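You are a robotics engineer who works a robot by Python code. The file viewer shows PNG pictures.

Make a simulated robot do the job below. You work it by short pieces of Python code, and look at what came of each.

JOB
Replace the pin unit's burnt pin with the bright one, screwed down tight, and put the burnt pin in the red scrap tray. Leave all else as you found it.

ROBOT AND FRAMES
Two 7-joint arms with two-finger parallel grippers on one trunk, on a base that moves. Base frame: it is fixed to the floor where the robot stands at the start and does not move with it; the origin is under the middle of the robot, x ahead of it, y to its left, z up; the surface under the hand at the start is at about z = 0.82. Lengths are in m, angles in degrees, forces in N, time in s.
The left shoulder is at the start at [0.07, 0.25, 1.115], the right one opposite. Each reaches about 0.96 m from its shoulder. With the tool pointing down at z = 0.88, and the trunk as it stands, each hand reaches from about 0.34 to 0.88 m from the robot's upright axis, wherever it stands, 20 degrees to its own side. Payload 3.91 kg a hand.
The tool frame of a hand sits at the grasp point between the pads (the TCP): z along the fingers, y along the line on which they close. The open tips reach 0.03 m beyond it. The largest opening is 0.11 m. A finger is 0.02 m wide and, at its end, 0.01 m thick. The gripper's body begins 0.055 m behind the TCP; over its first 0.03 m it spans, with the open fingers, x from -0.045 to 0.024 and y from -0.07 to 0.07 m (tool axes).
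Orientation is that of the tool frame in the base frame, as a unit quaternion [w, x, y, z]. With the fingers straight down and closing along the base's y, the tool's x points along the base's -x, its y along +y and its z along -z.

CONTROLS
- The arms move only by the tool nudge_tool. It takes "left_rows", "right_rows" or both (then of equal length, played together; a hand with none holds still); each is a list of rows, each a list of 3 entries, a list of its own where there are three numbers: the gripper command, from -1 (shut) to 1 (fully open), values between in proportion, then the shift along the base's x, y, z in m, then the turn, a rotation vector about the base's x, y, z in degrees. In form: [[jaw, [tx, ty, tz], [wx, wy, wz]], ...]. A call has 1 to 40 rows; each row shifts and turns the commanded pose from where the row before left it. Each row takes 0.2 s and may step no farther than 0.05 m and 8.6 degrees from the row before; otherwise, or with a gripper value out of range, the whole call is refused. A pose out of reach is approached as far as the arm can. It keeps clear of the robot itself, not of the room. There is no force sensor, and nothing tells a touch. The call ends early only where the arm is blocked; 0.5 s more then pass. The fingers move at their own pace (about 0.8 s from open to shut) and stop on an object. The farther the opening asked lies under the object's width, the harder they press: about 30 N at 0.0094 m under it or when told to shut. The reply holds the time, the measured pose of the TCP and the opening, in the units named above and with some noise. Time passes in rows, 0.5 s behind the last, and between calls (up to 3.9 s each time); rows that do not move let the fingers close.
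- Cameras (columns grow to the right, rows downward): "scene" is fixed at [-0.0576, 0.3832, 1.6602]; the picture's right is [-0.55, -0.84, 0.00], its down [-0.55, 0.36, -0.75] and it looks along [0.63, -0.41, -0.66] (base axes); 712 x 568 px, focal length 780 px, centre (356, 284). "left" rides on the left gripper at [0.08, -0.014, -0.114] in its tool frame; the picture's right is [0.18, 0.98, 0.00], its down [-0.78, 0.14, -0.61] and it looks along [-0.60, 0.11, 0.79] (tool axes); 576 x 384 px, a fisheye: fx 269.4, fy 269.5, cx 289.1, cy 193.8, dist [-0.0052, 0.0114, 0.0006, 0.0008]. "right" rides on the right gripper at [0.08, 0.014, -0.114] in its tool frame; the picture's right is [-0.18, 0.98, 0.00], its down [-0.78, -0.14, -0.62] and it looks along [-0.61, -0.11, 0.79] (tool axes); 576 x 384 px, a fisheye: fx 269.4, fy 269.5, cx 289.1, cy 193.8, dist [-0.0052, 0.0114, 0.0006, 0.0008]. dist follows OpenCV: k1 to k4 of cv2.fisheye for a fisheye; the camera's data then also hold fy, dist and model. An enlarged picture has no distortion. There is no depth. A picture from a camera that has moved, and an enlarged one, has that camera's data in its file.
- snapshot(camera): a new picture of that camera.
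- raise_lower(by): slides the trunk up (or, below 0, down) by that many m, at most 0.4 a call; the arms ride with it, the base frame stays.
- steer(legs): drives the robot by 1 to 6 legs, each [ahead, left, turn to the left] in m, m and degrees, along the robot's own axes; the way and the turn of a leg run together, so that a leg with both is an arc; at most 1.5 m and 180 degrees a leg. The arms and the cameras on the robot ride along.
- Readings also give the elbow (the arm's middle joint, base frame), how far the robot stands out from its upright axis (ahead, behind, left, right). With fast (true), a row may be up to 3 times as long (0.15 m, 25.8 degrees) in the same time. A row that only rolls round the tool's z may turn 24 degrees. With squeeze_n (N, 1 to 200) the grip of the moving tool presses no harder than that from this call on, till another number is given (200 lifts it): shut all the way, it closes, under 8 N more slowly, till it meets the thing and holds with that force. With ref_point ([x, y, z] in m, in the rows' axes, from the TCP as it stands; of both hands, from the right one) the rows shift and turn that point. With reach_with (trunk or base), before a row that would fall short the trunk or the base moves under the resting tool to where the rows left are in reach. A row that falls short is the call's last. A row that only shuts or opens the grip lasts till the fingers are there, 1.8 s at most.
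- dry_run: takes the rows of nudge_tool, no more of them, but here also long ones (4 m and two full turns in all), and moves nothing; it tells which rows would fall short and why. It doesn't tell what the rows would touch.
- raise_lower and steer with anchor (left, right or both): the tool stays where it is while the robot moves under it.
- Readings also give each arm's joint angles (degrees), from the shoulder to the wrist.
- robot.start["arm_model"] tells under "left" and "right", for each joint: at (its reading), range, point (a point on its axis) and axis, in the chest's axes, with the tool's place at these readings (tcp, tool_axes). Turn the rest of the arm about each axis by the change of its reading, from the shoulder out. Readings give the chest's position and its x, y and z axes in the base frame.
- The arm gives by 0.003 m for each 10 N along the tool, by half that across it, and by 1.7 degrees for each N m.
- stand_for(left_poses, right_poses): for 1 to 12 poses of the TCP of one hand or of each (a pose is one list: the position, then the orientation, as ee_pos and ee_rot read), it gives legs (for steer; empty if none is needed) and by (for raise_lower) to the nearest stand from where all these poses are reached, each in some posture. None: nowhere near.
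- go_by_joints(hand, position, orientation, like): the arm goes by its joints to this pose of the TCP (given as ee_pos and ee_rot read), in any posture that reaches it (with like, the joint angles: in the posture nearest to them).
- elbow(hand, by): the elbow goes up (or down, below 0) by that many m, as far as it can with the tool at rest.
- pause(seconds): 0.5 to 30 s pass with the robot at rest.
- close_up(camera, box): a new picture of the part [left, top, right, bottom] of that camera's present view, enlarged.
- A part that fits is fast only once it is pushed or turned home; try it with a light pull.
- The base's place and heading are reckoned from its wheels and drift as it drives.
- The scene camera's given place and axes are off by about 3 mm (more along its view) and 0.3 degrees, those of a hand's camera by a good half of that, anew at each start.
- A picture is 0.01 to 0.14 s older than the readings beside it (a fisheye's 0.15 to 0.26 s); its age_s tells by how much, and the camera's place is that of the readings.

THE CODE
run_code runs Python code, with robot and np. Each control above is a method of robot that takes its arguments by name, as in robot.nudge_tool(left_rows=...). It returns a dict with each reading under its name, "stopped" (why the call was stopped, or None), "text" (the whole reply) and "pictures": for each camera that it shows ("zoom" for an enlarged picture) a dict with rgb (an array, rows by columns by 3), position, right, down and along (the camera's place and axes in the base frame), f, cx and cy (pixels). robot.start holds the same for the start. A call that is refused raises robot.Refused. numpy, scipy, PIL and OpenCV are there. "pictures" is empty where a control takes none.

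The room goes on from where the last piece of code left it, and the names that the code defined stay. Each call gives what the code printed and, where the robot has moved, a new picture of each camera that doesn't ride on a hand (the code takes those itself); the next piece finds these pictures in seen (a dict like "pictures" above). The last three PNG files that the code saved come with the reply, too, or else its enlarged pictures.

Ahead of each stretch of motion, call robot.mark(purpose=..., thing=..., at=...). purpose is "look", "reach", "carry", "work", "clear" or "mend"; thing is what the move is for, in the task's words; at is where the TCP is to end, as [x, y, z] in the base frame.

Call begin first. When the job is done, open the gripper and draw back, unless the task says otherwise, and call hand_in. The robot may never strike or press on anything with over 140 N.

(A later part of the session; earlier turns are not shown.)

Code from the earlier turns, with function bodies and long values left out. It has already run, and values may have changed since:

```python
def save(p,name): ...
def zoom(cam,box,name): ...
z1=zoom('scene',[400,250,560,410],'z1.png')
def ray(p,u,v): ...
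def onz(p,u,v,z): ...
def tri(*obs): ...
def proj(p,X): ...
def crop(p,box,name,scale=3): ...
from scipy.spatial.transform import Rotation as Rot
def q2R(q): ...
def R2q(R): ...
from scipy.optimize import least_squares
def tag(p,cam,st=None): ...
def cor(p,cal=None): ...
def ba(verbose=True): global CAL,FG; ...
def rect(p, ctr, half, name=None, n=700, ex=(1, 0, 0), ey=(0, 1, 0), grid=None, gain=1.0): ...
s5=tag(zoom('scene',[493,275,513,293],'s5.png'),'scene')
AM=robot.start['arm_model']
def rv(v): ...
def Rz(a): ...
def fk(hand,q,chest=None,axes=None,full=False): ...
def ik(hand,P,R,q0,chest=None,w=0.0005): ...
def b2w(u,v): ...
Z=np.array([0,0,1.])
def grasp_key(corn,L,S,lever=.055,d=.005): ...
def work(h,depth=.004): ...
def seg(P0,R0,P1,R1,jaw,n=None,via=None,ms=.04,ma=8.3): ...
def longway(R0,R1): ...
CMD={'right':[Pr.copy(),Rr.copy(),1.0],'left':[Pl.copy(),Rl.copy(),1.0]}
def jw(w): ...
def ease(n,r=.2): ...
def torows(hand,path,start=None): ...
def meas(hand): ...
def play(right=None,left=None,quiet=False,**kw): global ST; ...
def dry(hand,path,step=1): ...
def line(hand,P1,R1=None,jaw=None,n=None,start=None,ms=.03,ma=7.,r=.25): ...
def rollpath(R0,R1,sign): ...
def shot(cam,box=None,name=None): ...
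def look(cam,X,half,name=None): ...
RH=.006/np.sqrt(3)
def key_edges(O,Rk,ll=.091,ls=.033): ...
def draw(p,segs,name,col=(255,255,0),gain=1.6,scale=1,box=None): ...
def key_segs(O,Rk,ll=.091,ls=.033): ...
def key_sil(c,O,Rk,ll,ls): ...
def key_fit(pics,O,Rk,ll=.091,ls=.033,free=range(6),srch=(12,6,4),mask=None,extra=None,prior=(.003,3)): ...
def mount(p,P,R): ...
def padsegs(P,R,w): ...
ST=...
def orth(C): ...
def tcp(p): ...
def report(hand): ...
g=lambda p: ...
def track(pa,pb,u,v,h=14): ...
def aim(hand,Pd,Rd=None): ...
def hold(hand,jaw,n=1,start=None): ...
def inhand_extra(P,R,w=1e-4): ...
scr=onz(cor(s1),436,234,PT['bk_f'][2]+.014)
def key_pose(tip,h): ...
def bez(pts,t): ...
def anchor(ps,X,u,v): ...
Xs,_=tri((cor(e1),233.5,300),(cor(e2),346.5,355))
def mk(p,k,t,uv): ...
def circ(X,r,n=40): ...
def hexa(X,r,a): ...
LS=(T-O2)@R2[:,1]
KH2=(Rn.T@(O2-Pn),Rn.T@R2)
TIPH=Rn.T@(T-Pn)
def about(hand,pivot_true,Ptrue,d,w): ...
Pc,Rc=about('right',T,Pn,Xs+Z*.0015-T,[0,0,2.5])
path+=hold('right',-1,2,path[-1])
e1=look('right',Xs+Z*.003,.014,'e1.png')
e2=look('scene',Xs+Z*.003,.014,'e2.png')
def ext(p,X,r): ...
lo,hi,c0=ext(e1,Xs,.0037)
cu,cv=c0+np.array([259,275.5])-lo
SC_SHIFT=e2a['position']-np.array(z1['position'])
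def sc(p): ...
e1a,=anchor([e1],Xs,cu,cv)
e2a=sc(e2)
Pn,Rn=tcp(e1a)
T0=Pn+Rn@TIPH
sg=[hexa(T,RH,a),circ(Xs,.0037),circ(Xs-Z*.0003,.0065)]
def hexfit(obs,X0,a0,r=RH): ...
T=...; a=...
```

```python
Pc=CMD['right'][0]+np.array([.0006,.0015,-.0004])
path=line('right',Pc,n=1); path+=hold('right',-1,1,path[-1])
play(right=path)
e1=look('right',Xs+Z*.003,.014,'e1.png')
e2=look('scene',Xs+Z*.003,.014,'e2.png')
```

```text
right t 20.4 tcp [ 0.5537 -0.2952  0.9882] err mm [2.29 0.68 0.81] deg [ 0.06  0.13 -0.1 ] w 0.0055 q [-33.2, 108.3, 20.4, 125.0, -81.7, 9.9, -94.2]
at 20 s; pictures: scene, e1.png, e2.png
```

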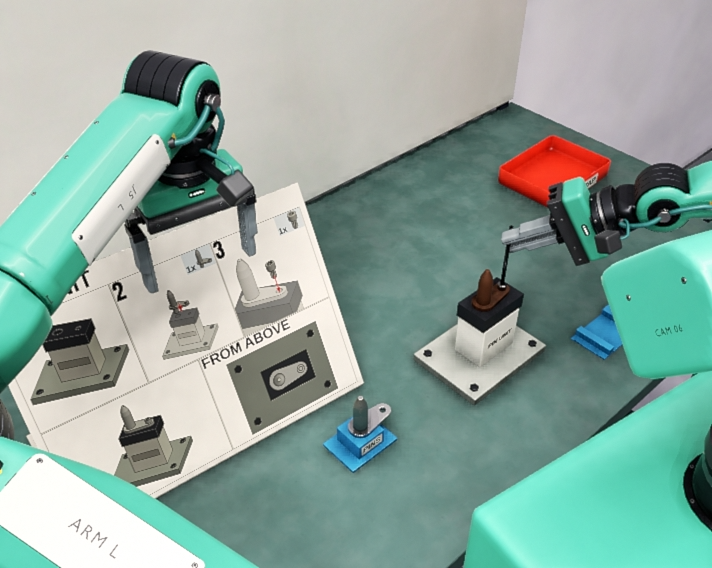

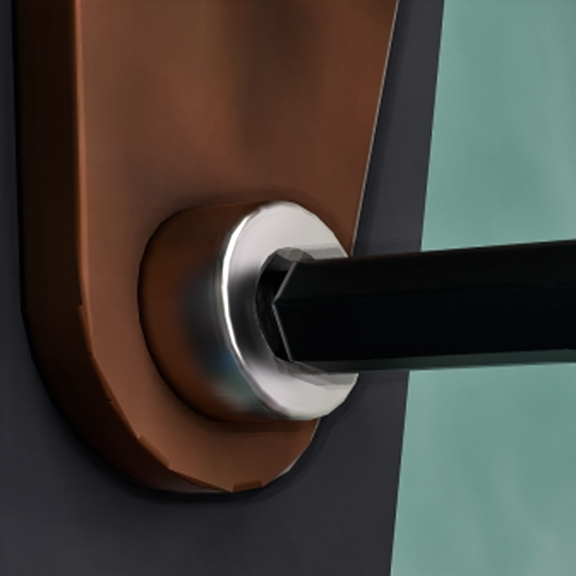

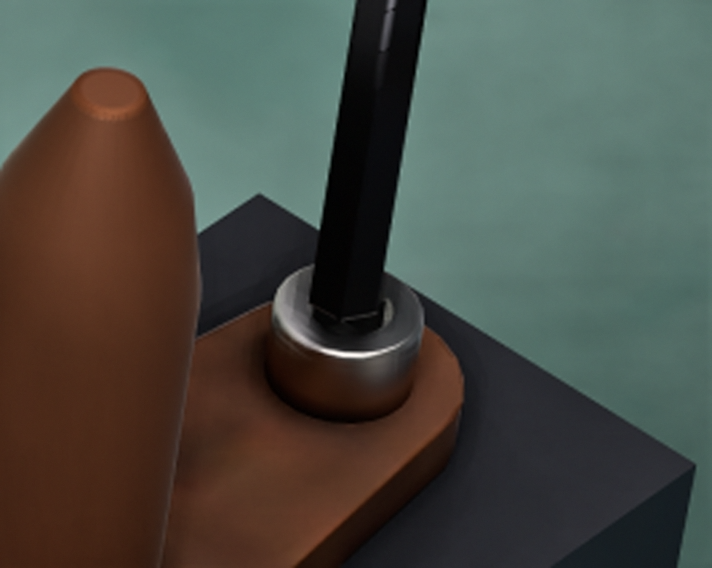

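```python
# scene anchor from the head's outline in this picture
lo,hi,c0=ext(e2,Xs-Z*.0003,.0065); print(lo,hi,c0)
SOCK2=proj(cor(e2),Xs)+np.array([348-(lo[0]+hi[0])/2,0]); SOCK2[1]=305.5
e2a,=anchor([e2],Xs,*SOCK2); SC_SHIFT=e2a['position']-np.array(z1['position'])
lo,hi,c0=ext(e1,Xs,.0037); cu,cv=c0+np.array([255,247.5])-lo
e1a,=anchor([e1],Xs,cu,cv)
Pn,Rn=tcp(e1a); T0=Pn+Rn@TIPH; print('pred',(T0-Xs)*1000)
T,a=hexfit([(e1a,2,295,263),(e1a,3,273,304),(e1a,4,290,361),(e1a,5,328,374),(e2a,2,341,321),(e2a,3,378,315),(e2a,1,310,303)],Xs+Z*.0015,13)
print((T-Xs)*1000,a)
sg=[hexa(T,RH,a),circ(Xs,.0037),circ(Xs-Z*.0003,.0065)]
draw(e1a,sg,'a.png',scale=3,box=(130,170,430,450),gain=2); draw(e2a,sg,'b.png',scale=4,box=(250,220,450,430),gain=2)
```

```text
[275.916  264.3038] [425.8742 361.6592] [350.8476 312.7631]
anchor shift [-0.3873 -0.0411 -0.2793]
anchor shift [-1.3015 -0.4099 -1.3351]
pred [ 0.5381 -0.2115  0.812 ]
res mm [-0.05 -0.13 -0.08 -0.03 -0.01  0.03  0.06  0.13  0.02  0.   -0.   -0.08 -0.08 -0.02]
[ 0.6458 -0.1735  0.5634] 12.60302529729596
at 20 s; pictures: a.png, b.png
```

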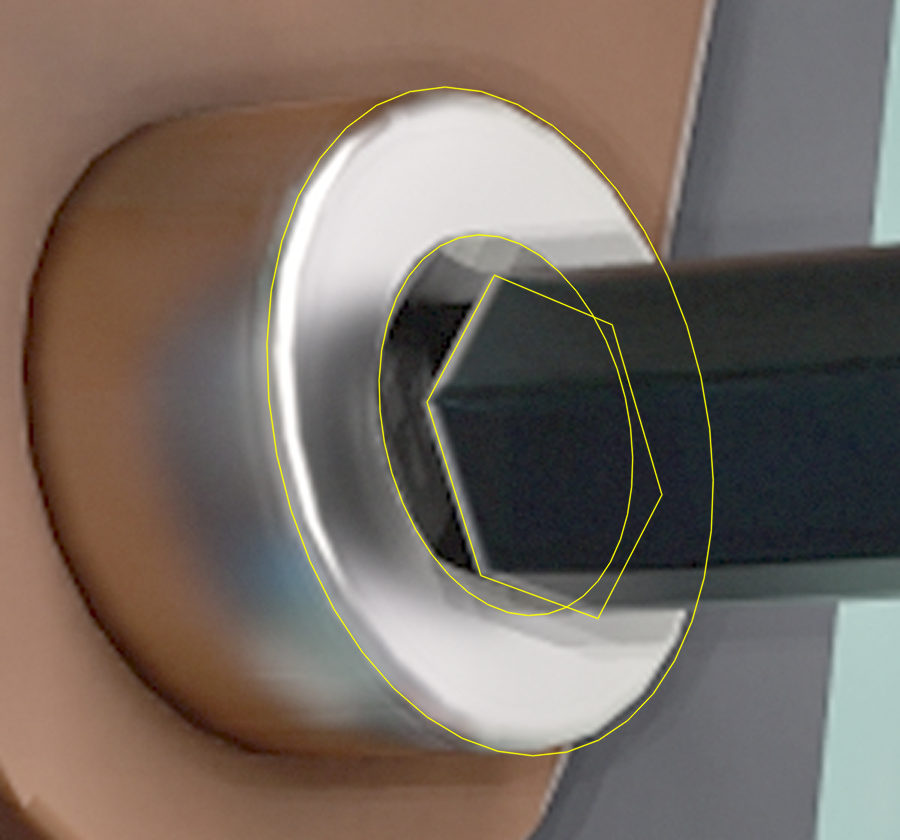

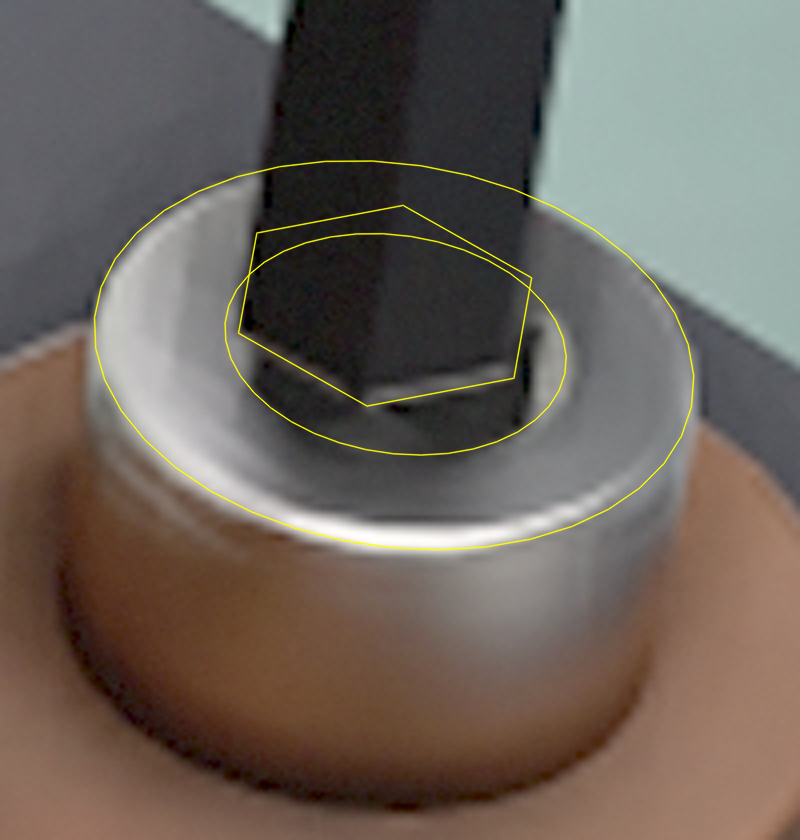

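```python
Pc,Rc=about('right',T,Pn,[-.00055,.00015,0],[0,0,.8])
path=line('right',Pc,Rc,n=1); path+=hold('right',-1,1,path[-1]); path+=line('right',Pc-Z*.0025,Rc,n=2,start=path[-1],r=0)
robot.mark(purpose='work',thing='hex key into the screw',at=path[-1][0].tolist())
play(right=path)
e1=look('right',Xs+Z*.003,.014,'e1.png')
e2=look('scene',Xs+Z*.014,.028,'e2.png')
```

```text
right t 21.5 tcp [ 0.553  -0.2958  0.9863] err mm [ 1.38 -0.47  1.49] deg [0.31 0.06 0.19] w 0.0055 q [-36.0, 106.9, 23.7, 124.4, -77.5, 11.2, -99.6]
at 21 s; pictures: scene, e1.png, e2.png
```

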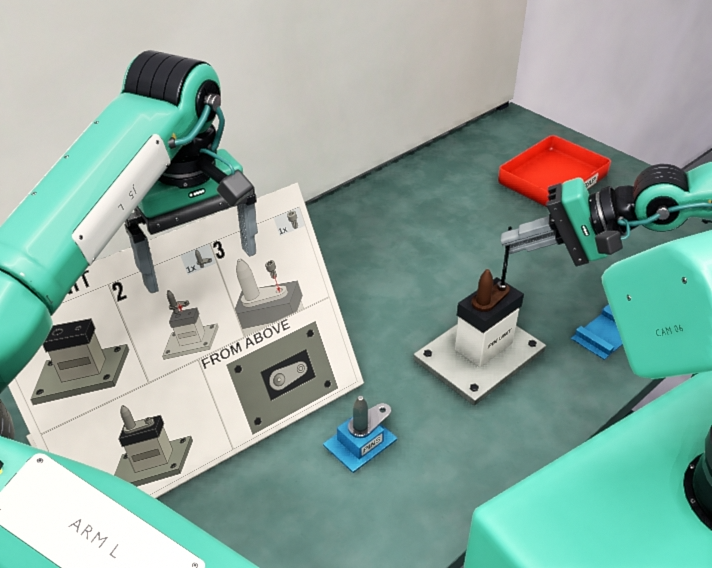

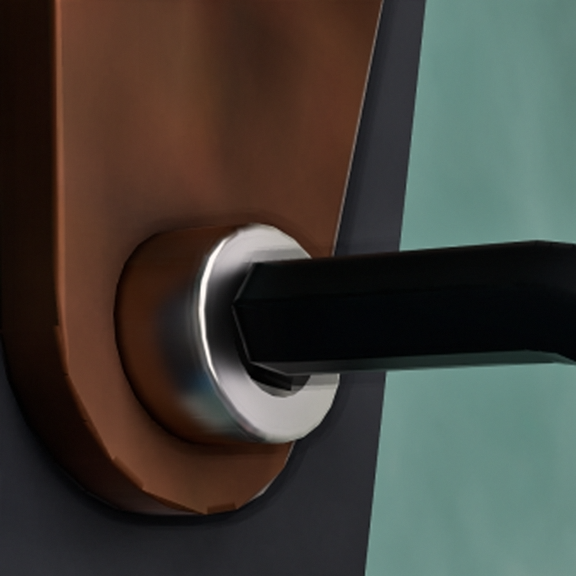

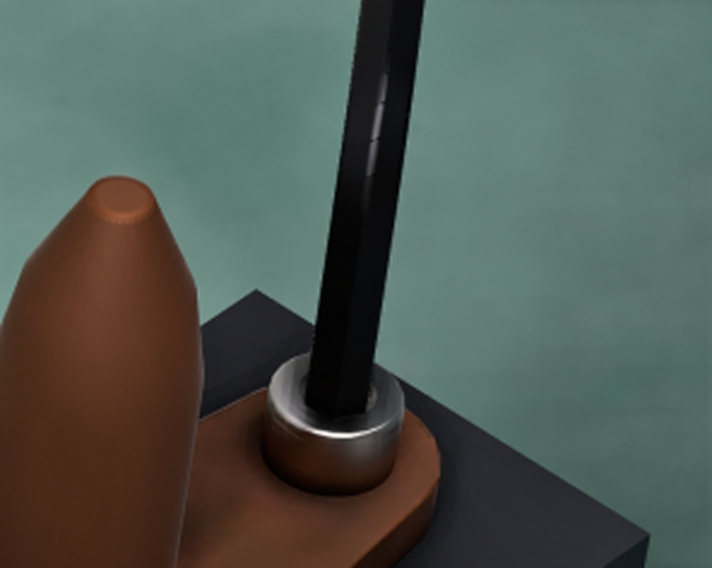

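```python
def anchor_head(p,top,bot,left):
    # outline of the head's top as calibrated on the last picture
    lo,hi,c0=ext(p,Xs-Z*.0003,.0064)
    return anchor([p],Xs,c0[0]+left-lo[0],c0[1]+(top+bot)/2-(lo[1]+hi[1])/2)[0]
print(ext(e1a,Xs-Z*.0003,.0064))
e1a=anchor_head(e1,224,443,197); e2a=sc(e2)
Pn,Rn=tcp(e1a); T0=Pn+Rn@TIPH; print('pred',(T0-Xs)*1000)
T,a=hexfit([(e1a,2,254,263),(e1a,3,232,305),(e1a,4,250,362),(e1a,5,287,376),(e2a,2,335,416),(e2a,3,366,411),(e2a,1,307,402)],Xs,13)
print((T-Xs)*1000,a)
sg=[hexa(T,RH,a),circ(Xs,.0037),circ(Xs-Z*.0003,.0065)]
draw(e1a,sg,'a.png',scale=3,box=(100,190,400,470),gain=2); draw(e2a,sg,'b.png',scale=4,box=(240,300,440,510),gain=2)
```

```text
(array([219.6674, 200.3052]), array([366.1944, 419.7933]), array([295.7302, 312.1596]))
anchor shift [-0.8546  1.3854 -0.024 ]
pred [-0.6981  0.6466  0.5035]
res mm [-0.13 -0.09 -0.12 -0.01 -0.08  0.04  0.07  0.   -0.04  0.03  0.12 -0.17 -0.21 -0.16]
[-0.8047  0.5967  0.4115] 14.484282328335805
at 21 s; pictures: a.png, b.png
```

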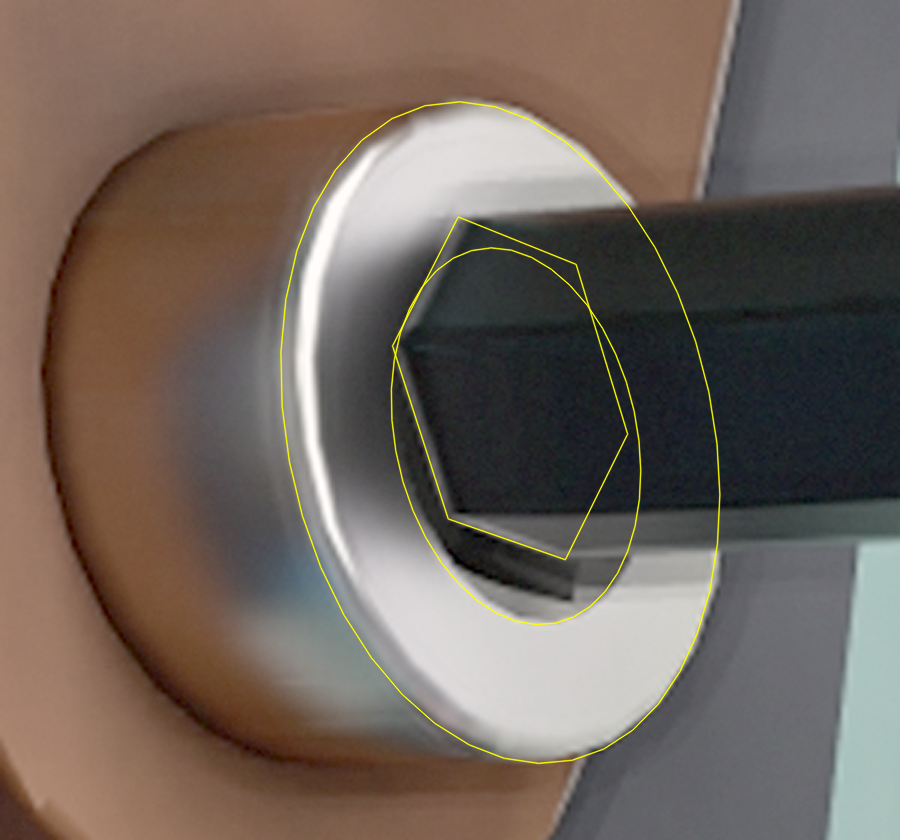

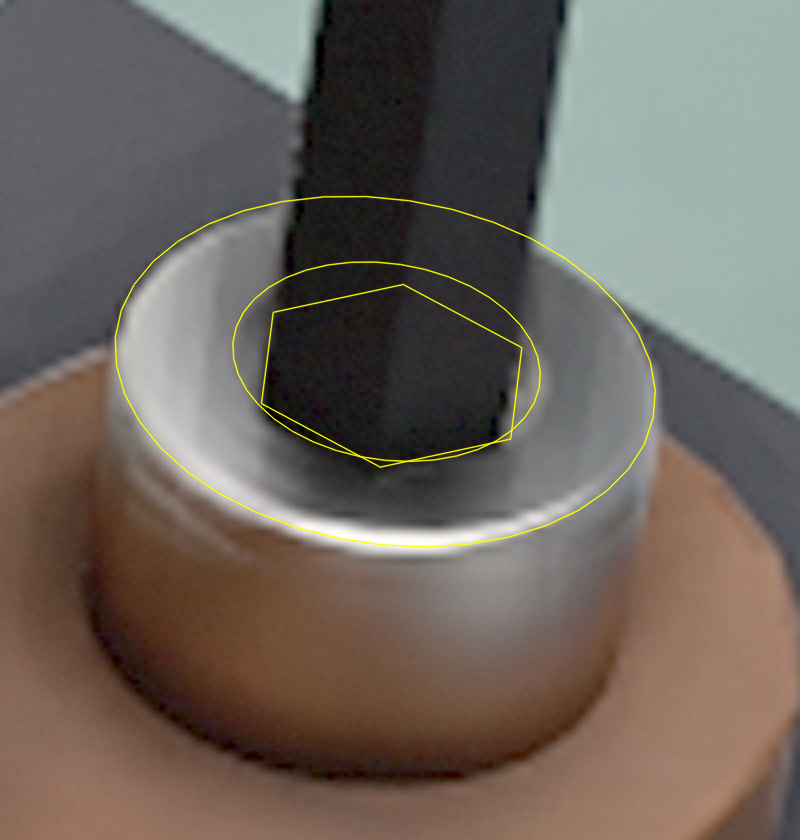

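```python
Pc=CMD['right'][0]+np.array([.0008,-.0007,0])
path=line('right',Pc,n=2,r=0); path+=hold('right',-1,1,path[-1])
play(right=path)
e1=look('right',Xs+Z*.003,.014,'e1.png')
e2=look('scene',Xs+Z*.014,.028,'e2.png')
```

```text
right t 22.9 tcp [ 0.5542 -0.2955  0.9843] err mm [ 1.72  0.56 -0.55] deg [0.2  0.12 0.03] w 0.0054 q [-35.8, 107.0, 23.1, 124.4, -78.2, 11.0, -99.0]
at 23 s; pictures: scene, e1.png, e2.png
```

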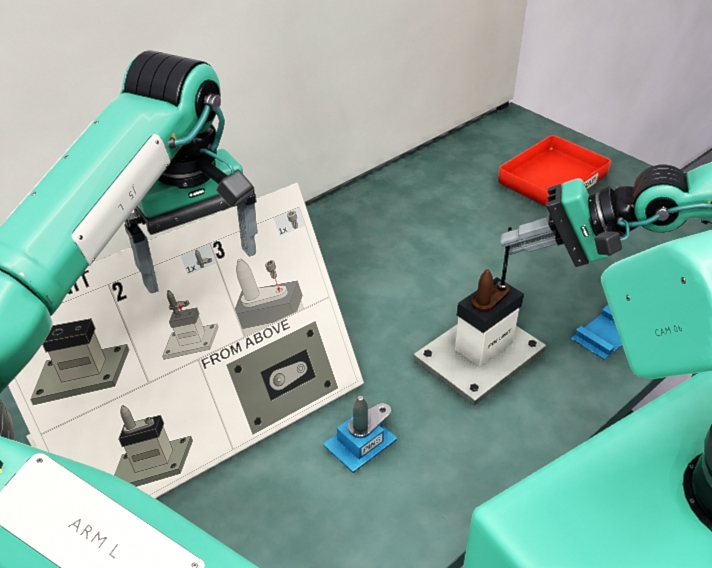

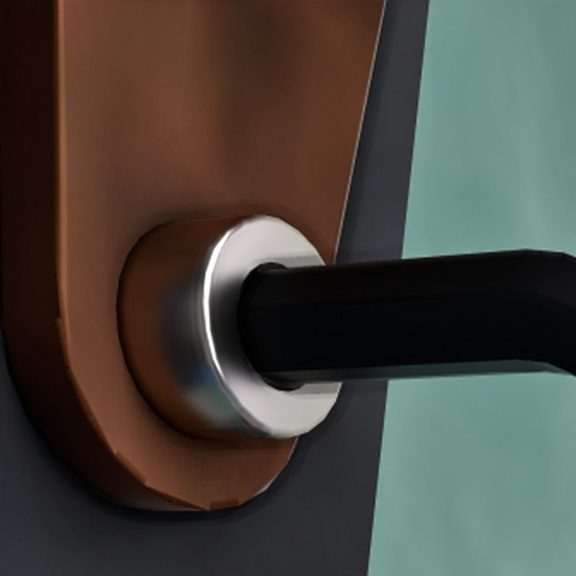

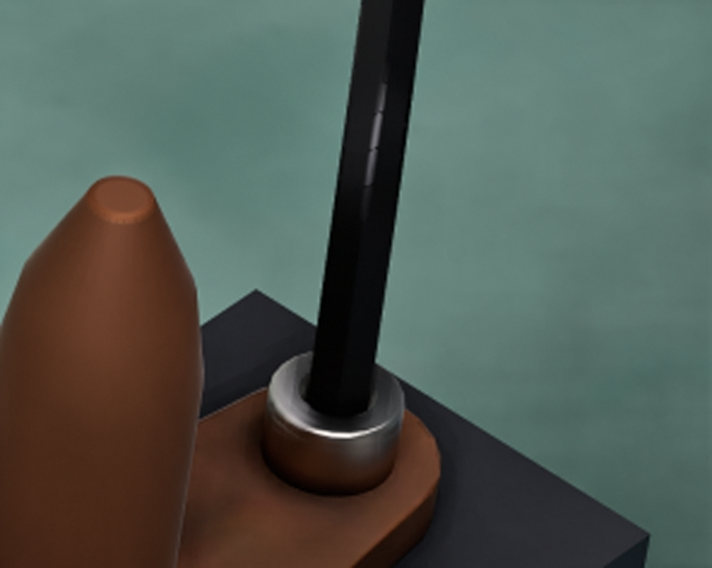

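```python
def depth_est(p,top,bot,left):
    q=anchor_head(p,top,bot,left); Pn,Rn=tcp(q); d=Pn+Rn@TIPH-Xs
    v=Xs-cor(q)['position']; v/=np.linalg.norm(v)
    # slide along the line of sight till the tip is on the screw's axis
    k=-(d[:2]@v[:2])/(v[:2]@v[:2]); d2=d+k*v; print('tip-socket mm',d2*1000); return d2
depth_est(e1,215,438,201)
Pc=CMD['right'][0]+np.array([0,0,-.003])
path=line('right',Pc,n=3,r=0); path+=hold('right',-1,1,path[-1])
play(right=path)
e1=look('right',Xs+Z*.003,.014,'e1.png')
e3=look('scene',Xs+Z*.02+np.array([.02,-.025,0]),.065,'e3.png')
```

```text
anchor shift [-0.8751  0.841  -0.3252]
tip-socket mm [-0.0439  0.0729 -1.2679]
right t 23.8 tcp [ 0.5544 -0.2964  0.9844] err mm [ 1.92 -0.31  2.58] deg [ 0.17 -0.04 -0.03] w 0.0054 q [-35.7, 107.1, 22.8, 124.5, -78.6, 10.6, -98.7]
at 24 s; pictures: scene, e1.png, e3.png
```

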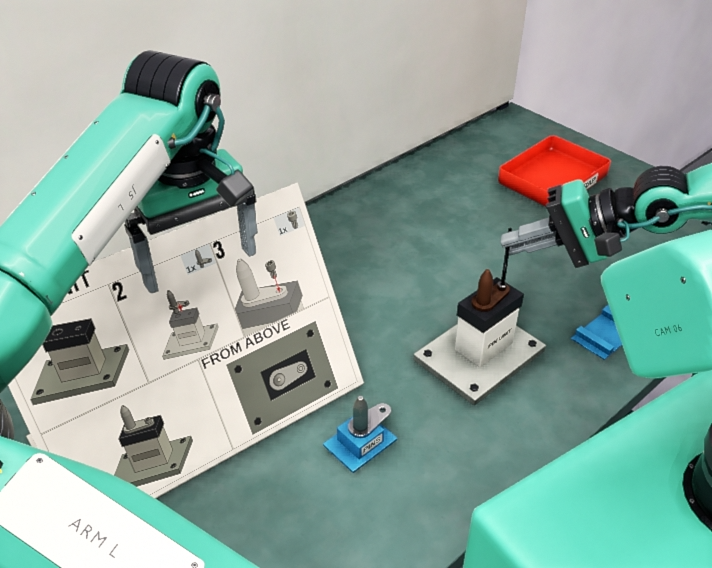

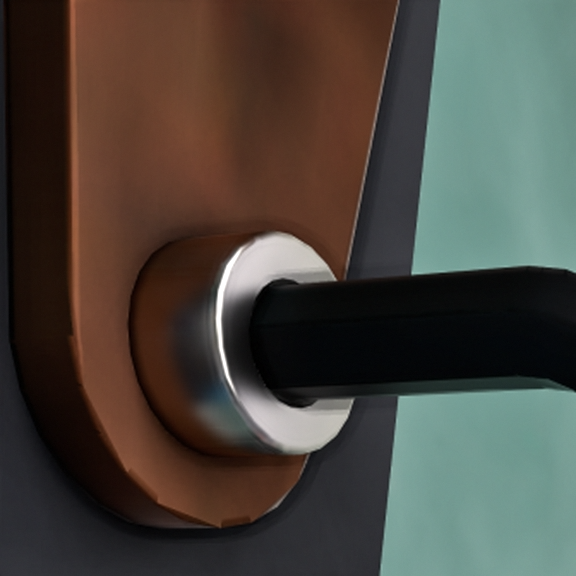

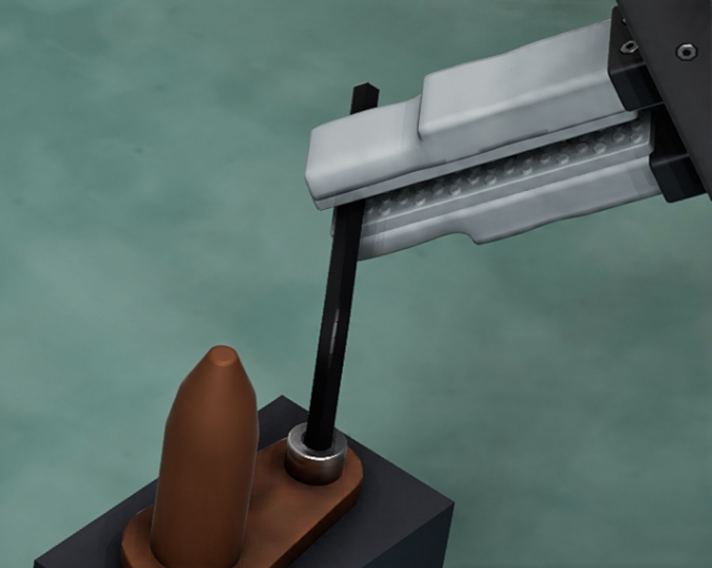

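```python
d1=look('right',scr+Z*.02,.045,'d1.png')
depth_est(e1,231,455,216)
e1a=anchor_head(e1,231,455,216); sh=e1a['position']-e1['position']
d1a=dict(d1); d1a['position']=d1['position']+sh; e3a=sc(e3)
Pn,Rn=tcp(e1a)
def mk(p,k,t,uv):
    if k==1 and t>.6: return False
    if p is d1a: return uv[1]<520
    if p is e3a: return not(k==0 and 100<uv[1]<270)
    return True
O3,R3=key_fit([e1a,d1a,e3a],Pn+Rn@KH2[0],Rn@KH2[1],ls=LS,mask=mk,srch=(12,6,4))
print('tip-socket',(O3+R3[:,1]*LS-Xs)*1000,'\n',R3)
draw(d1a,key_segs(O3,R3,ls=LS),'a.png',scale=2,box=(150,250,576,576)); draw(e3a,key_segs(O3,R3,ls=LS),'b.png',scale=2,box=(250,60,450,500))
```

```text
anchor shift [-1.8202  1.432  -0.8646]
tip-socket mm [-0.0705  0.1181 -2.3946]
anchor shift [-1.8202  1.432  -0.8646]
n 58 median mm 0.09917743323902693 dx mm [0.3259 0.0768 0.2314] deg [-0.6755  1.2632 -0.6904]
tip-socket [-0.3109 -0.0027 -2.1848] 
 [[ 0.6965 -0.0184  0.7173]
 [-0.7175 -0.008   0.6965]
 [-0.0071 -0.9998 -0.0188]]
at 24 s; pictures: d1.png, a.png, b.png
```

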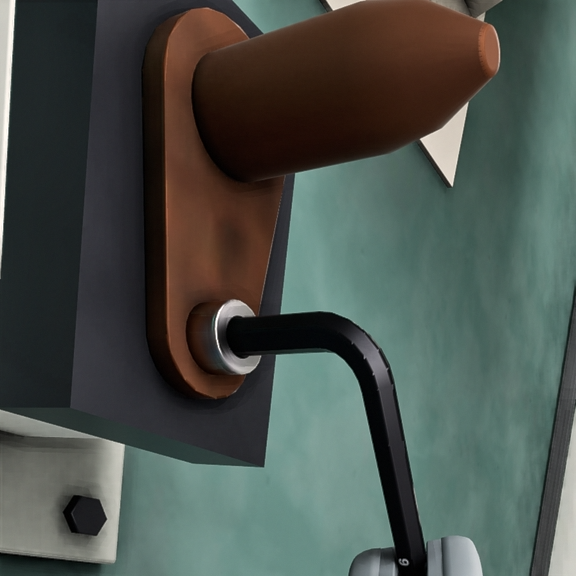

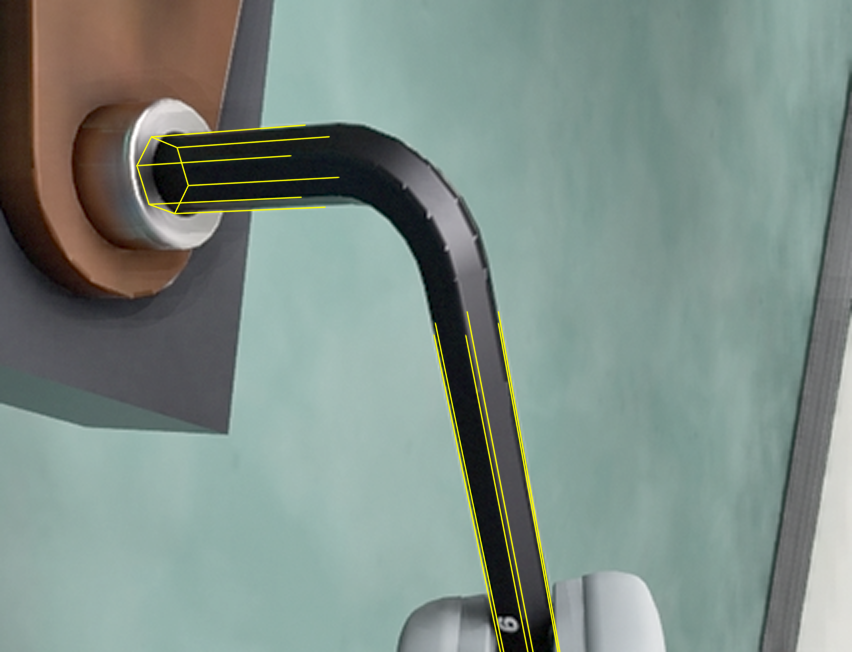

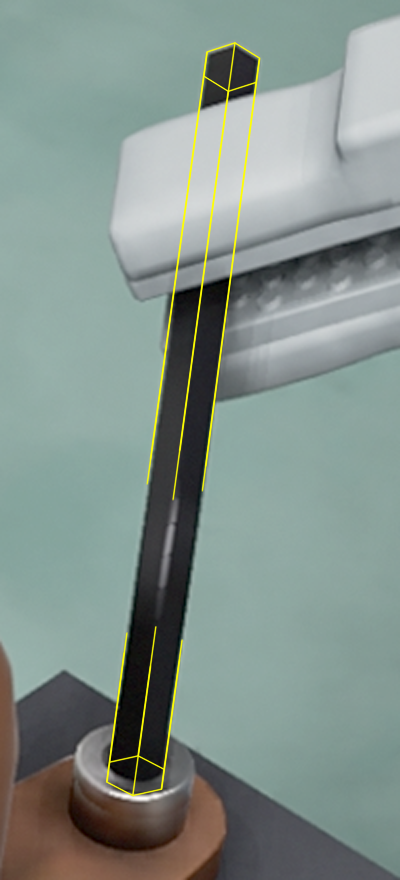

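```python
PIV=CMD['right'][0]+CMD['right'][1]@TIPH; BASE=[CMD['right'][0].copy(),CMD['right'][1].copy()]; ANG=0.; DZ=0.
def arc(a1,dz1=None,rate=4.,r=0):
    global ANG,DZ
    dz1=DZ if dz1 is None else dz1
    n=max(1,int(np.ceil(abs(a1-ANG)/rate))); out=[]
    for t in ease(n,r):
        Q=Rz(ANG+(a1-ANG)*t); out.append((PIV+Q@(BASE[0]-PIV)+Z*(DZ+(dz1-DZ)*t),Q@BASE[1],-1))
    ANG,DZ=a1,dz1; return out
dry('right',arc(80,rate=10)); ANG=0.
KLAST=[O3,R3]
def key_state(tagname=''):
    global KLAST
    ps=sc(look('scene',Xs+Z*.02+KLAST[1][:,0]*.035,.07,'ks.png'))
    ph=look('right',Xs+Z*.015+KLAST[1][:,0]*.012,.035,'kh.png')
    Pn,Rn=tcp(ph); c=CMD['right']
    e=Pn-c[0]; hd=c[1][:,2]*[1,1,0]; hd/=np.linalg.norm(hd); Ld=np.cross(hd,Z)
    e2_=meas('right')[0]-c[0]
    print('cmd angle',ANG,'err (ahead,out,up) cam',(np.array([e@hd,e@Ld,e[2]])*1000).round(1),'read',(np.array([e2_@hd,e2_@Ld,e2_[2]])*1000).round(1))
    return ps,ph
ps0,ph0=key_state()
path=arc(8,-.0006,rate=3)
robot.mark(purpose='work',thing='screw: loosen with the hex key',at=path[-1][0].tolist())
play(right=path)
ps1,ph1=key_state()
```

```text
right hand would fall short: row 4, 5, 6, 7, 8 (row 4: joint 1, 7 at its end (1 is at the shoulder); short by 0.003 m and 3.0 degrees; another posture of the arm reaches the last pose; with reach_with the robot looks for a place from which the rows are in reach)
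cmd angle 0.0 err (ahead,out,up) cam [1.2 1.6 2.6] read [ 0.2 -0.1  2.9]
right t 24.7 tcp [ 0.5608 -0.2918  0.9814] err mm [1.21 0.4  0.2 ] deg [-0.11  0.11 -0.14] w 0.0054 q [-51.3, 104.0, 41.2, 120.0, -56.5, 19.7, -126.4]
cmd angle 8 err (ahead,out,up) cam [1.1 0.7 0.2] read [ 0.3 -1.2  1.6]
at 25 s; pictures: scene, ks.png, kh.png
```

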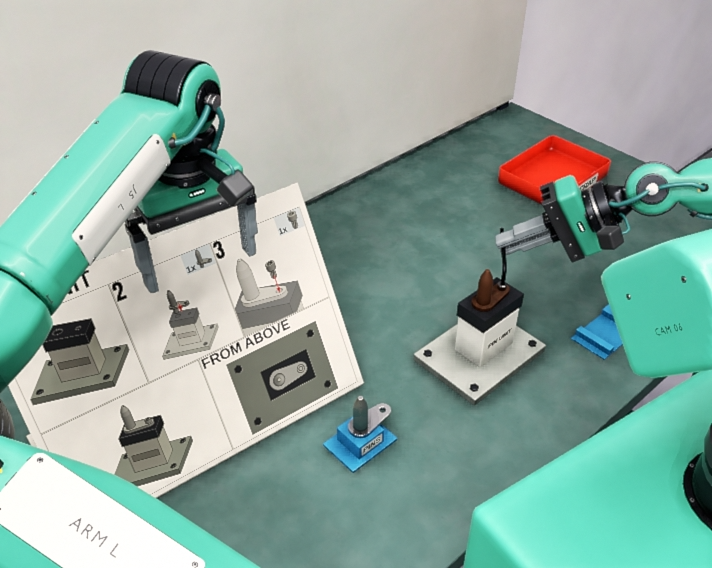

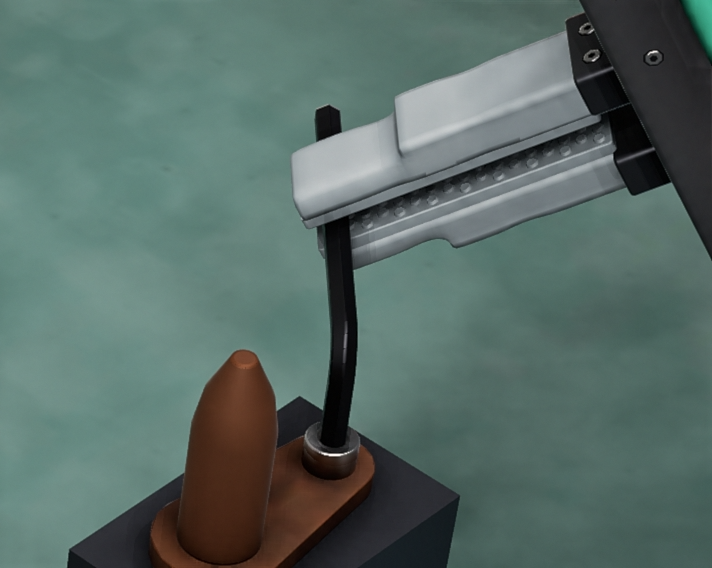

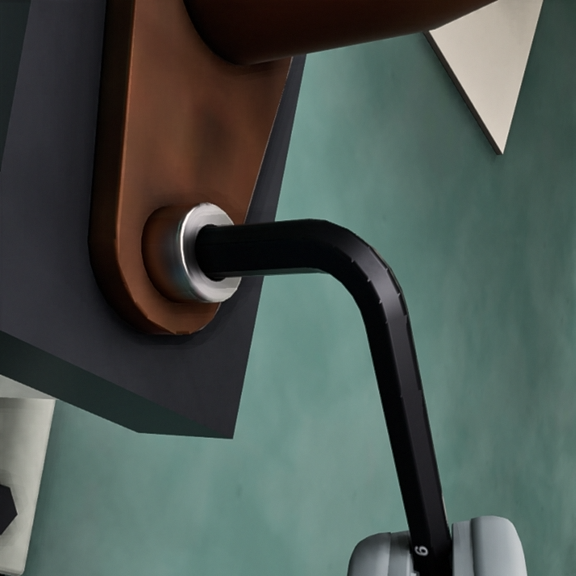

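```python
print(ST['right_elbow'],ST['chest position'])
def ik_el(hand,P,R,q0,ez,chest):
    rg=np.array(AM[hand]['range']); q0=np.clip(np.array(q0,float),rg[:,0]-30,rg[:,1]+30)
    def f(q):
        p,r,pts=fk(hand,q,chest,full=True); return np.r_[(p-P)*100,Rot.from_matrix(r@R.T).as_rotvec()*20,(pts[3][2]-ez)*10,(q-q0)*1e-4]
    s=least_squares(f,q0); return s.x,np.linalg.norm(f(s.x)[:7])
ch=np.array(ST['chest position']); q=np.array(ST['right_joint angles'])
def poseat(a): Q=Rz(a); return PIV+Q@(BASE[0]-PIV),Q@BASE[1]
for ez in(1.24,1.2,1.15,1.1,1.05,1.0):
    q,e=ik_el('right',*poseat(8),q,ez,ch); print(ez,q.round(),round(e,3)); qq=q
    for a in(30,50,70,85):
        qq,e=ik_el('right',*poseat(a),qq,ez,ch); print('      ',a,qq.round(),round(e,3))
```

```text
[0.1645, -0.6332, 1.1678] [0.0036, -0.0015, 1.1112]
1.24 [ -36.  115.   18.  119.  -11.   13. -168.] 0.0
       30 [ -48.  120.   28.  106.   -1.   37. -186.] 0.0
       50 [ -56.  128.   35.   94.    0.   58. -196.] 0.0
       70 [ -62.  137.   38.   84.   -0.   76. -204.] 0.0
       85 [ -65.  144.   38.   77.   -2.   88. -212.] 0.0
1.2 [ -43.  109.   29.  119.  -40.   16. -141.] 0.0
       30 [ -56.  115.   41.  106.  -15.   38. -175.] 0.0
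       50 [ -64.  123.   48.   94.  -11.   58. -187.] 0.0
       70 [ -69.  132.   51.   84.  -10.   77. -196.] 0.0
       85 [ -71.  139.   52.   77.  -11.   89. -203.] 0.0
1.15 [ -62.  103.   52.  119.  -60.   22. -125.] 0.0
       30 [ -72.  110.   63.  106.  -30.   42. -163.] 0.0
       50 [ -77.  119.   68.   94.  -23.   61. -177.] 0.0
       70 [ -80.  128.   70.   84.  -21.   79. -188.] 0.0
       85 [ -81.  135.   70.   77.  -22.   91. -195.] 0.0
1.1 [ -98.  100.   93.  119.  -71.   29. -117.] 0.0
       30 [ -95.  108.   91.  106.  -42.   46. -153.] 0.0
       50 [ -93.  117.   89.   94.  -34.   65. -169.] 0.0
       70 [ -93.  127.   89.   84.  -31.   83. -180.] 0.0
       85 [ -92.  134.   88.   77.  -31.   95. -187.] 0.0
1.05 [-132.  103.  132.  119.  -78.   37. -113.] 0.0
       30 [-117.  110.  118.  106.  -52.   52. -146.] 0.0
       50 [-109.  119.  111.   94.  -43.   70. -162.] 0.0
       70 [-105.  128.  108.   84.  -40.   87. -174.] 0.0
       85 [-103.  135.  106.   77.  -40.  100. -181.] 0.0
1.0 [-149.  109.  153.  119.  -84.   45. -111.] 0.0
       30 [-133.  115.  139.  106.  -61.   59. -140.] 0.0
       50 [-123.  123.  131.   94.  -52.   76. -156.] 0.0
       70 [-116.  131.  126.   84.  -49.   93. -167.] 0.0
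       85 [-113.  138.  124.   77.  -49.  106. -174.] 0.0
at 25 s; pictures: none, as the robot has not moved
```

```python
q=np.array(ST['right_joint angles'])
for dz in(-.2,-.1,-.05,0,.05,.1,.15,.2,.3):
    qq=q.copy()
    for d in np.linspace(0,dz,8): qq,e=ik('right',*poseat(8),qq,ch+Z*d)
    s=f'{dz}: start {qq.round()} {e:.2f}'
    for a in range(10,100,3):
        q2,e=ik('right',*poseat(a),qq,ch+Z*dz)
        if e>.02: break
        qq=q2
    print(s,'max',a-3,qq.round())
```

```text
-0.2: start [ -33.  108.   50.  114.  -50.   41. -114.] 0.00 max 70 [ -65.  130.   75.   78.  -16.   91. -172.]
-0.1: start [ -41.  105.   45.  118.  -55.   31. -119.] 0.00 max 52 [ -64.  121.   64.   92.  -18.   68. -172.]
-0.05: start [ -46.  104.   43.  119.  -56.   25. -123.] 0.00 max 43 [ -66.  116.   61.   98.  -21.   56. -171.]
0: start [ -53.  104.   43.  119.  -54.   20. -129.] 0.00 max 34 [ -66.  113.   54.  103.  -22.   44. -171.]
0.05: start [ -63.  105.   45.  118.  -50.   15. -138.] 0.00 max 22 [ -66.  110.   48.  109.  -23.   28. -169.]
0.1: start [ -66.  109.   39.  116.  -19.    9. -172.] 0.00 max 7 [ -66.  109.   39.  116.  -19.    9. -172.]
0.15: start [ -66.  113.   34.  115.  -18.    5. -172.] 2.22 max 7 [ -66.  113.   34.  115.  -18.    5. -172.]
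0.2: start [ -66.  118.   29.  114.  -17.    1. -172.] 4.74 max 7 [ -66.  118.   29.  114.  -17.    1. -172.]
0.3: start [-66. 147.   0. 108. -82. -36. -91.] 7.62 max 7 [-66. 147.   0. 108. -82. -36. -91.]
at 25 s; pictures: none, as the robot has not moved
```

```python
dry('right',arc(40,rate=2)); ANG=8.
path=arc(17,rate=3)
play(right=path)
ps2,ph2=key_state()
```

```text
every row is in reach
right t 25.8 tcp [ 0.5685 -0.287   0.9833] err mm [ 1.66 -0.23  2.1 ] deg [ 0.09 -0.08 -0.22] w 0.0054 q [-57.9, 106.1, 47.6, 114.6, -37.7, 27.1, -148.8]
cmd angle 17 err (ahead,out,up) cam [0.6 1.6 2.1] read [-0.8  0.1  2.1]
at 26 s; pictures: scene, ks.png, kh.png
```

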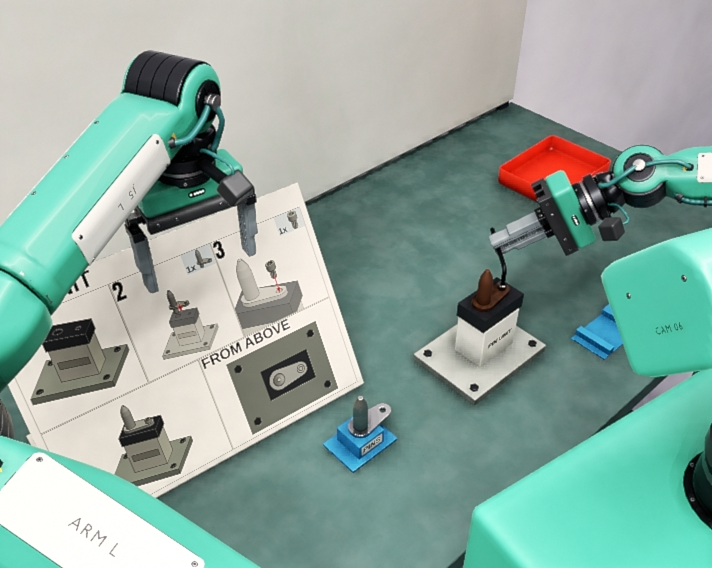

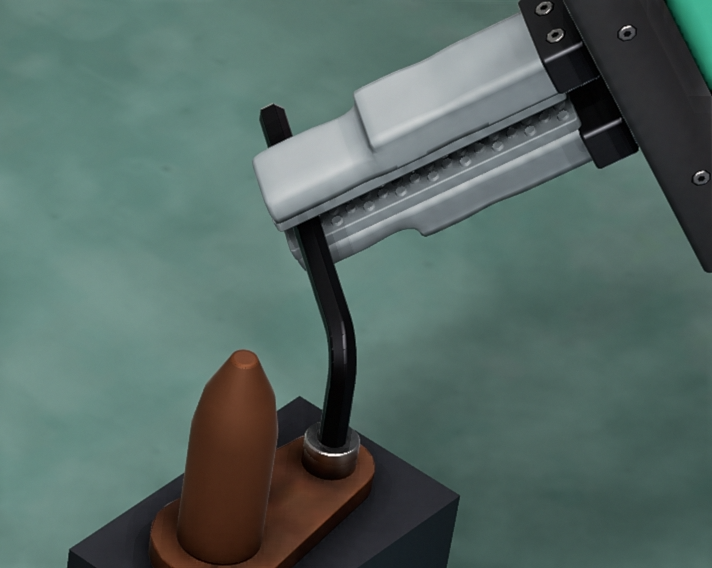

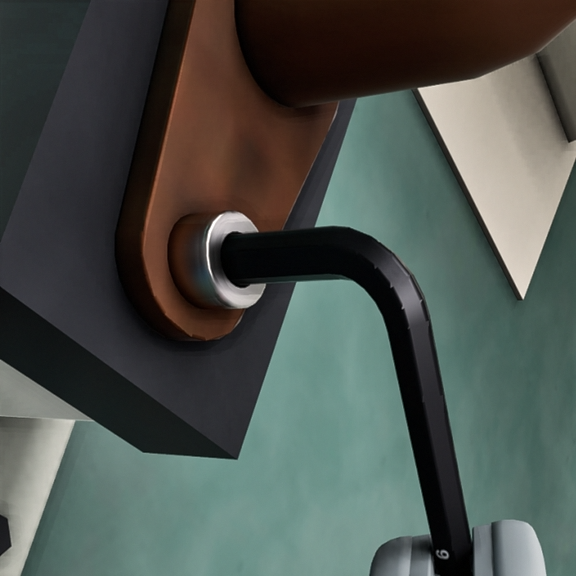

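```python
def key_az(p,u,v,r=.091):
    o,d=ray(cor(p),u,v); a=d[:2]@d[:2]; b=2*d[:2]@(o[:2]-Xs[:2]); c=(o[:2]-Xs[:2])@(o[:2]-Xs[:2])-r*r
    t=(-b+np.sqrt(b*b-4*a*c))/(2*a); X=o+d*t; return round(np.degrees(np.arctan2(X[1]-Xs[1],X[0]-Xs[0])),2),round((X[2]-Xs[2])*1000,1)
print(key_az(e3a,366,83),key_az(ps1,328,105),key_az(ps2,272,104))
path=arc(27,rate=3.4)
play(right=path)
ps3,ph3=key_state()
```

```text
(np.float64(-45.49), np.float64(31.7)) (np.float64(-37.92), np.float64(30.6)) (np.float64(-29.15), np.float64(30.8))
right t 26.8 tcp [ 0.5755 -0.2795  0.9821] err mm [1.64 0.01 0.87] deg [ 0.14 -0.24 -0.18] w 0.0054 q [-60.4, 110.1, 49.3, 108.7, -25.1, 36.2, -164.5]
cmd angle 27 err (ahead,out,up) cam [0.5 1.5 0.9] read [ 0.3 -0.7  2.3]
at 27 s; pictures: scene, ks.png, kh.png
```

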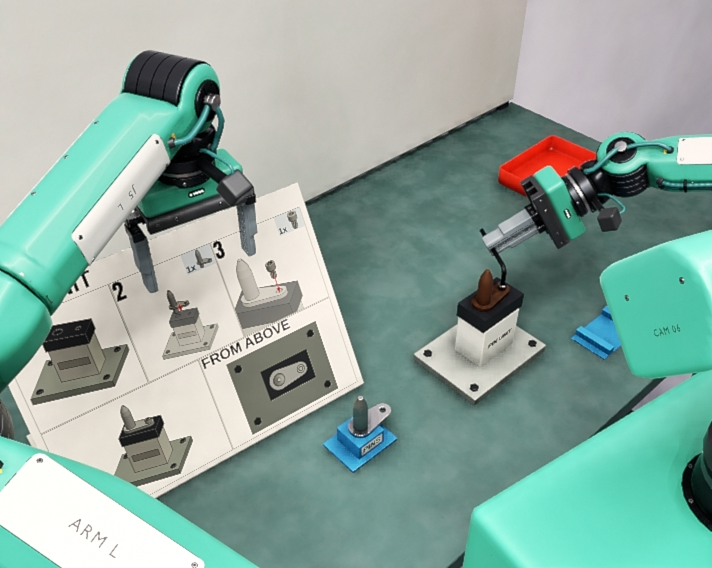

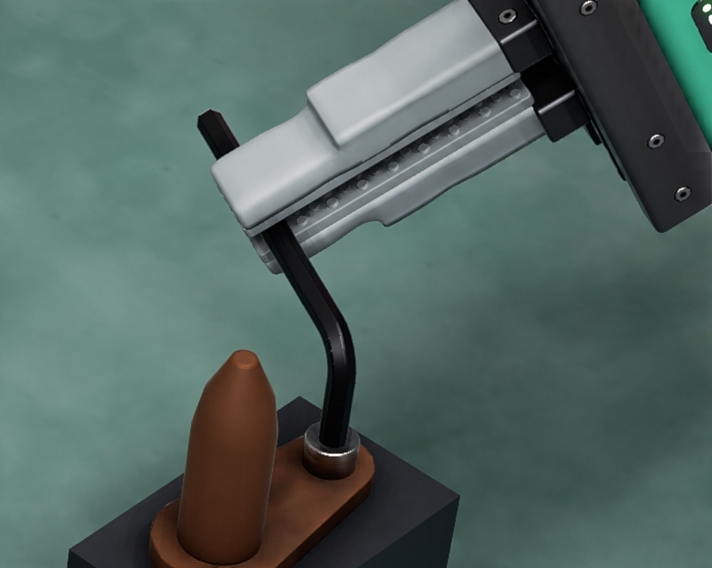

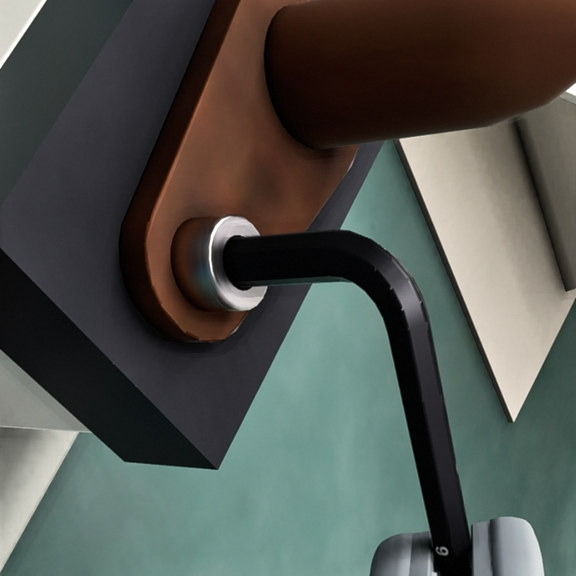

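```python
print(key_az(ps3,210,110))
dry('right',arc(67,rate=2)); ANG=27.
e1=look('right',Xs+Z*.001,.011,'e1.png')
e2=look('scene',Xs+Z*.003,.014,'e2.png')
```

```text
(np.float64(-19.14), np.float64(30.7))
right hand would fall short: row 8, 17 (row 8: joint 1, 7 at its end (1 is at the shoulder); short by 0.003 m and 2.0 degrees; another posture of the arm reaches the last pose; with reach_with the robot looks for a place from which the rows are in reach)
at 27 s; pictures: scene, e1.png, e2.png
```

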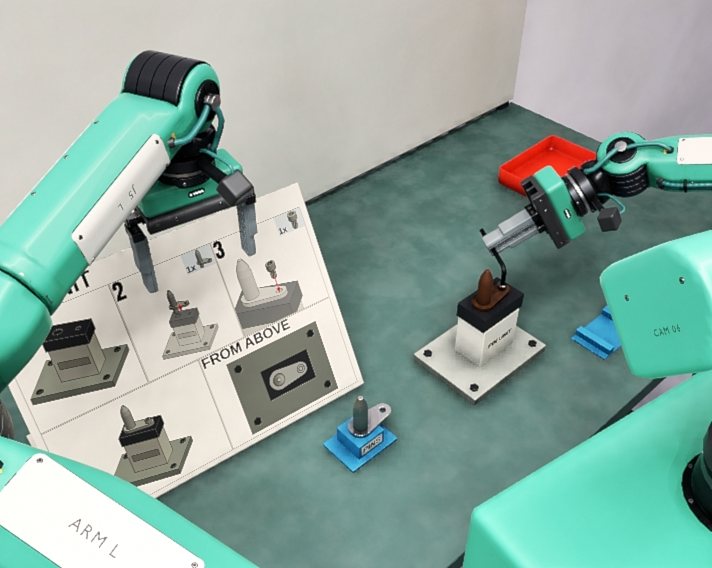

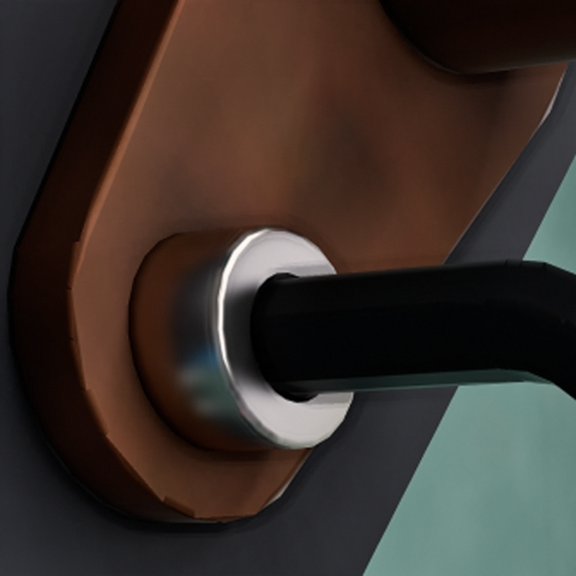

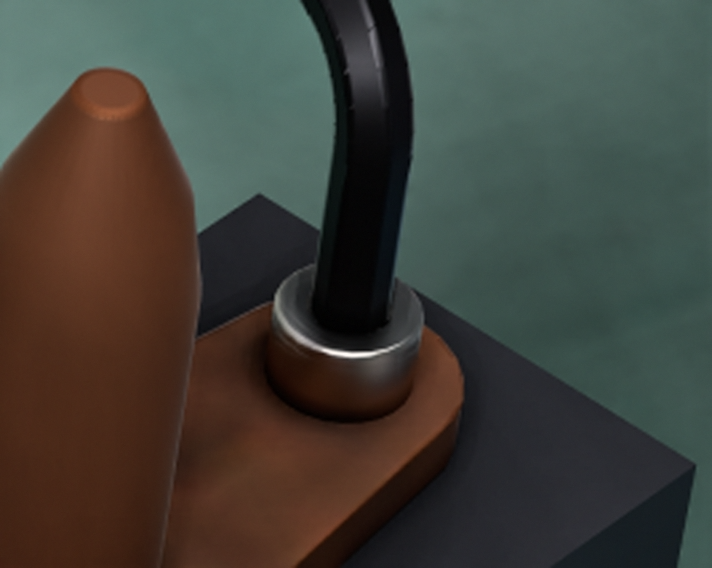

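```python
path=arc(39,rate=4)
play(right=path)
ps4,ph4=key_state()
path=arc(38,.004,rate=.5)
path+=line('right',path[-1][0]+Z*.014,path[-1][1],n=2,start=path[-1],r=0)
robot.mark(purpose='clear',thing='hex key out of the screw',at=path[-1][0].tolist())
play(right=path)
e1=look('right',Xs+Z*.003,.014,'e1.png')
e2=look('scene',Xs+Z*.003,.014,'e2.png')
```

```text
right t 27.7 tcp [ 0.5792 -0.2705  0.9828] err mm [-1.25 -1.22  1.51] deg [ 0.07  0.17 -2.01] w 0.0054 q [-64.9, 114.3, 53.3, 102.6, -20.2, 46.6, -173.0]
cmd angle 39 err (ahead,out,up) cam [-1.4 -1.1  1.5] read [-0.9 -0.6  2.3]
right t 28.9 tcp [ 0.5804 -0.2712  1.002 ] err mm [ 0.46 -1.01  2.14] deg [ 0.04  0.43 -2.02] w 0.0054 q [-61.9, 114.1, 51.9, 103.3, -20.3, 46.5, -170.7]
at 29 s; pictures: scene, kh.png, e1.png, e2.png
```

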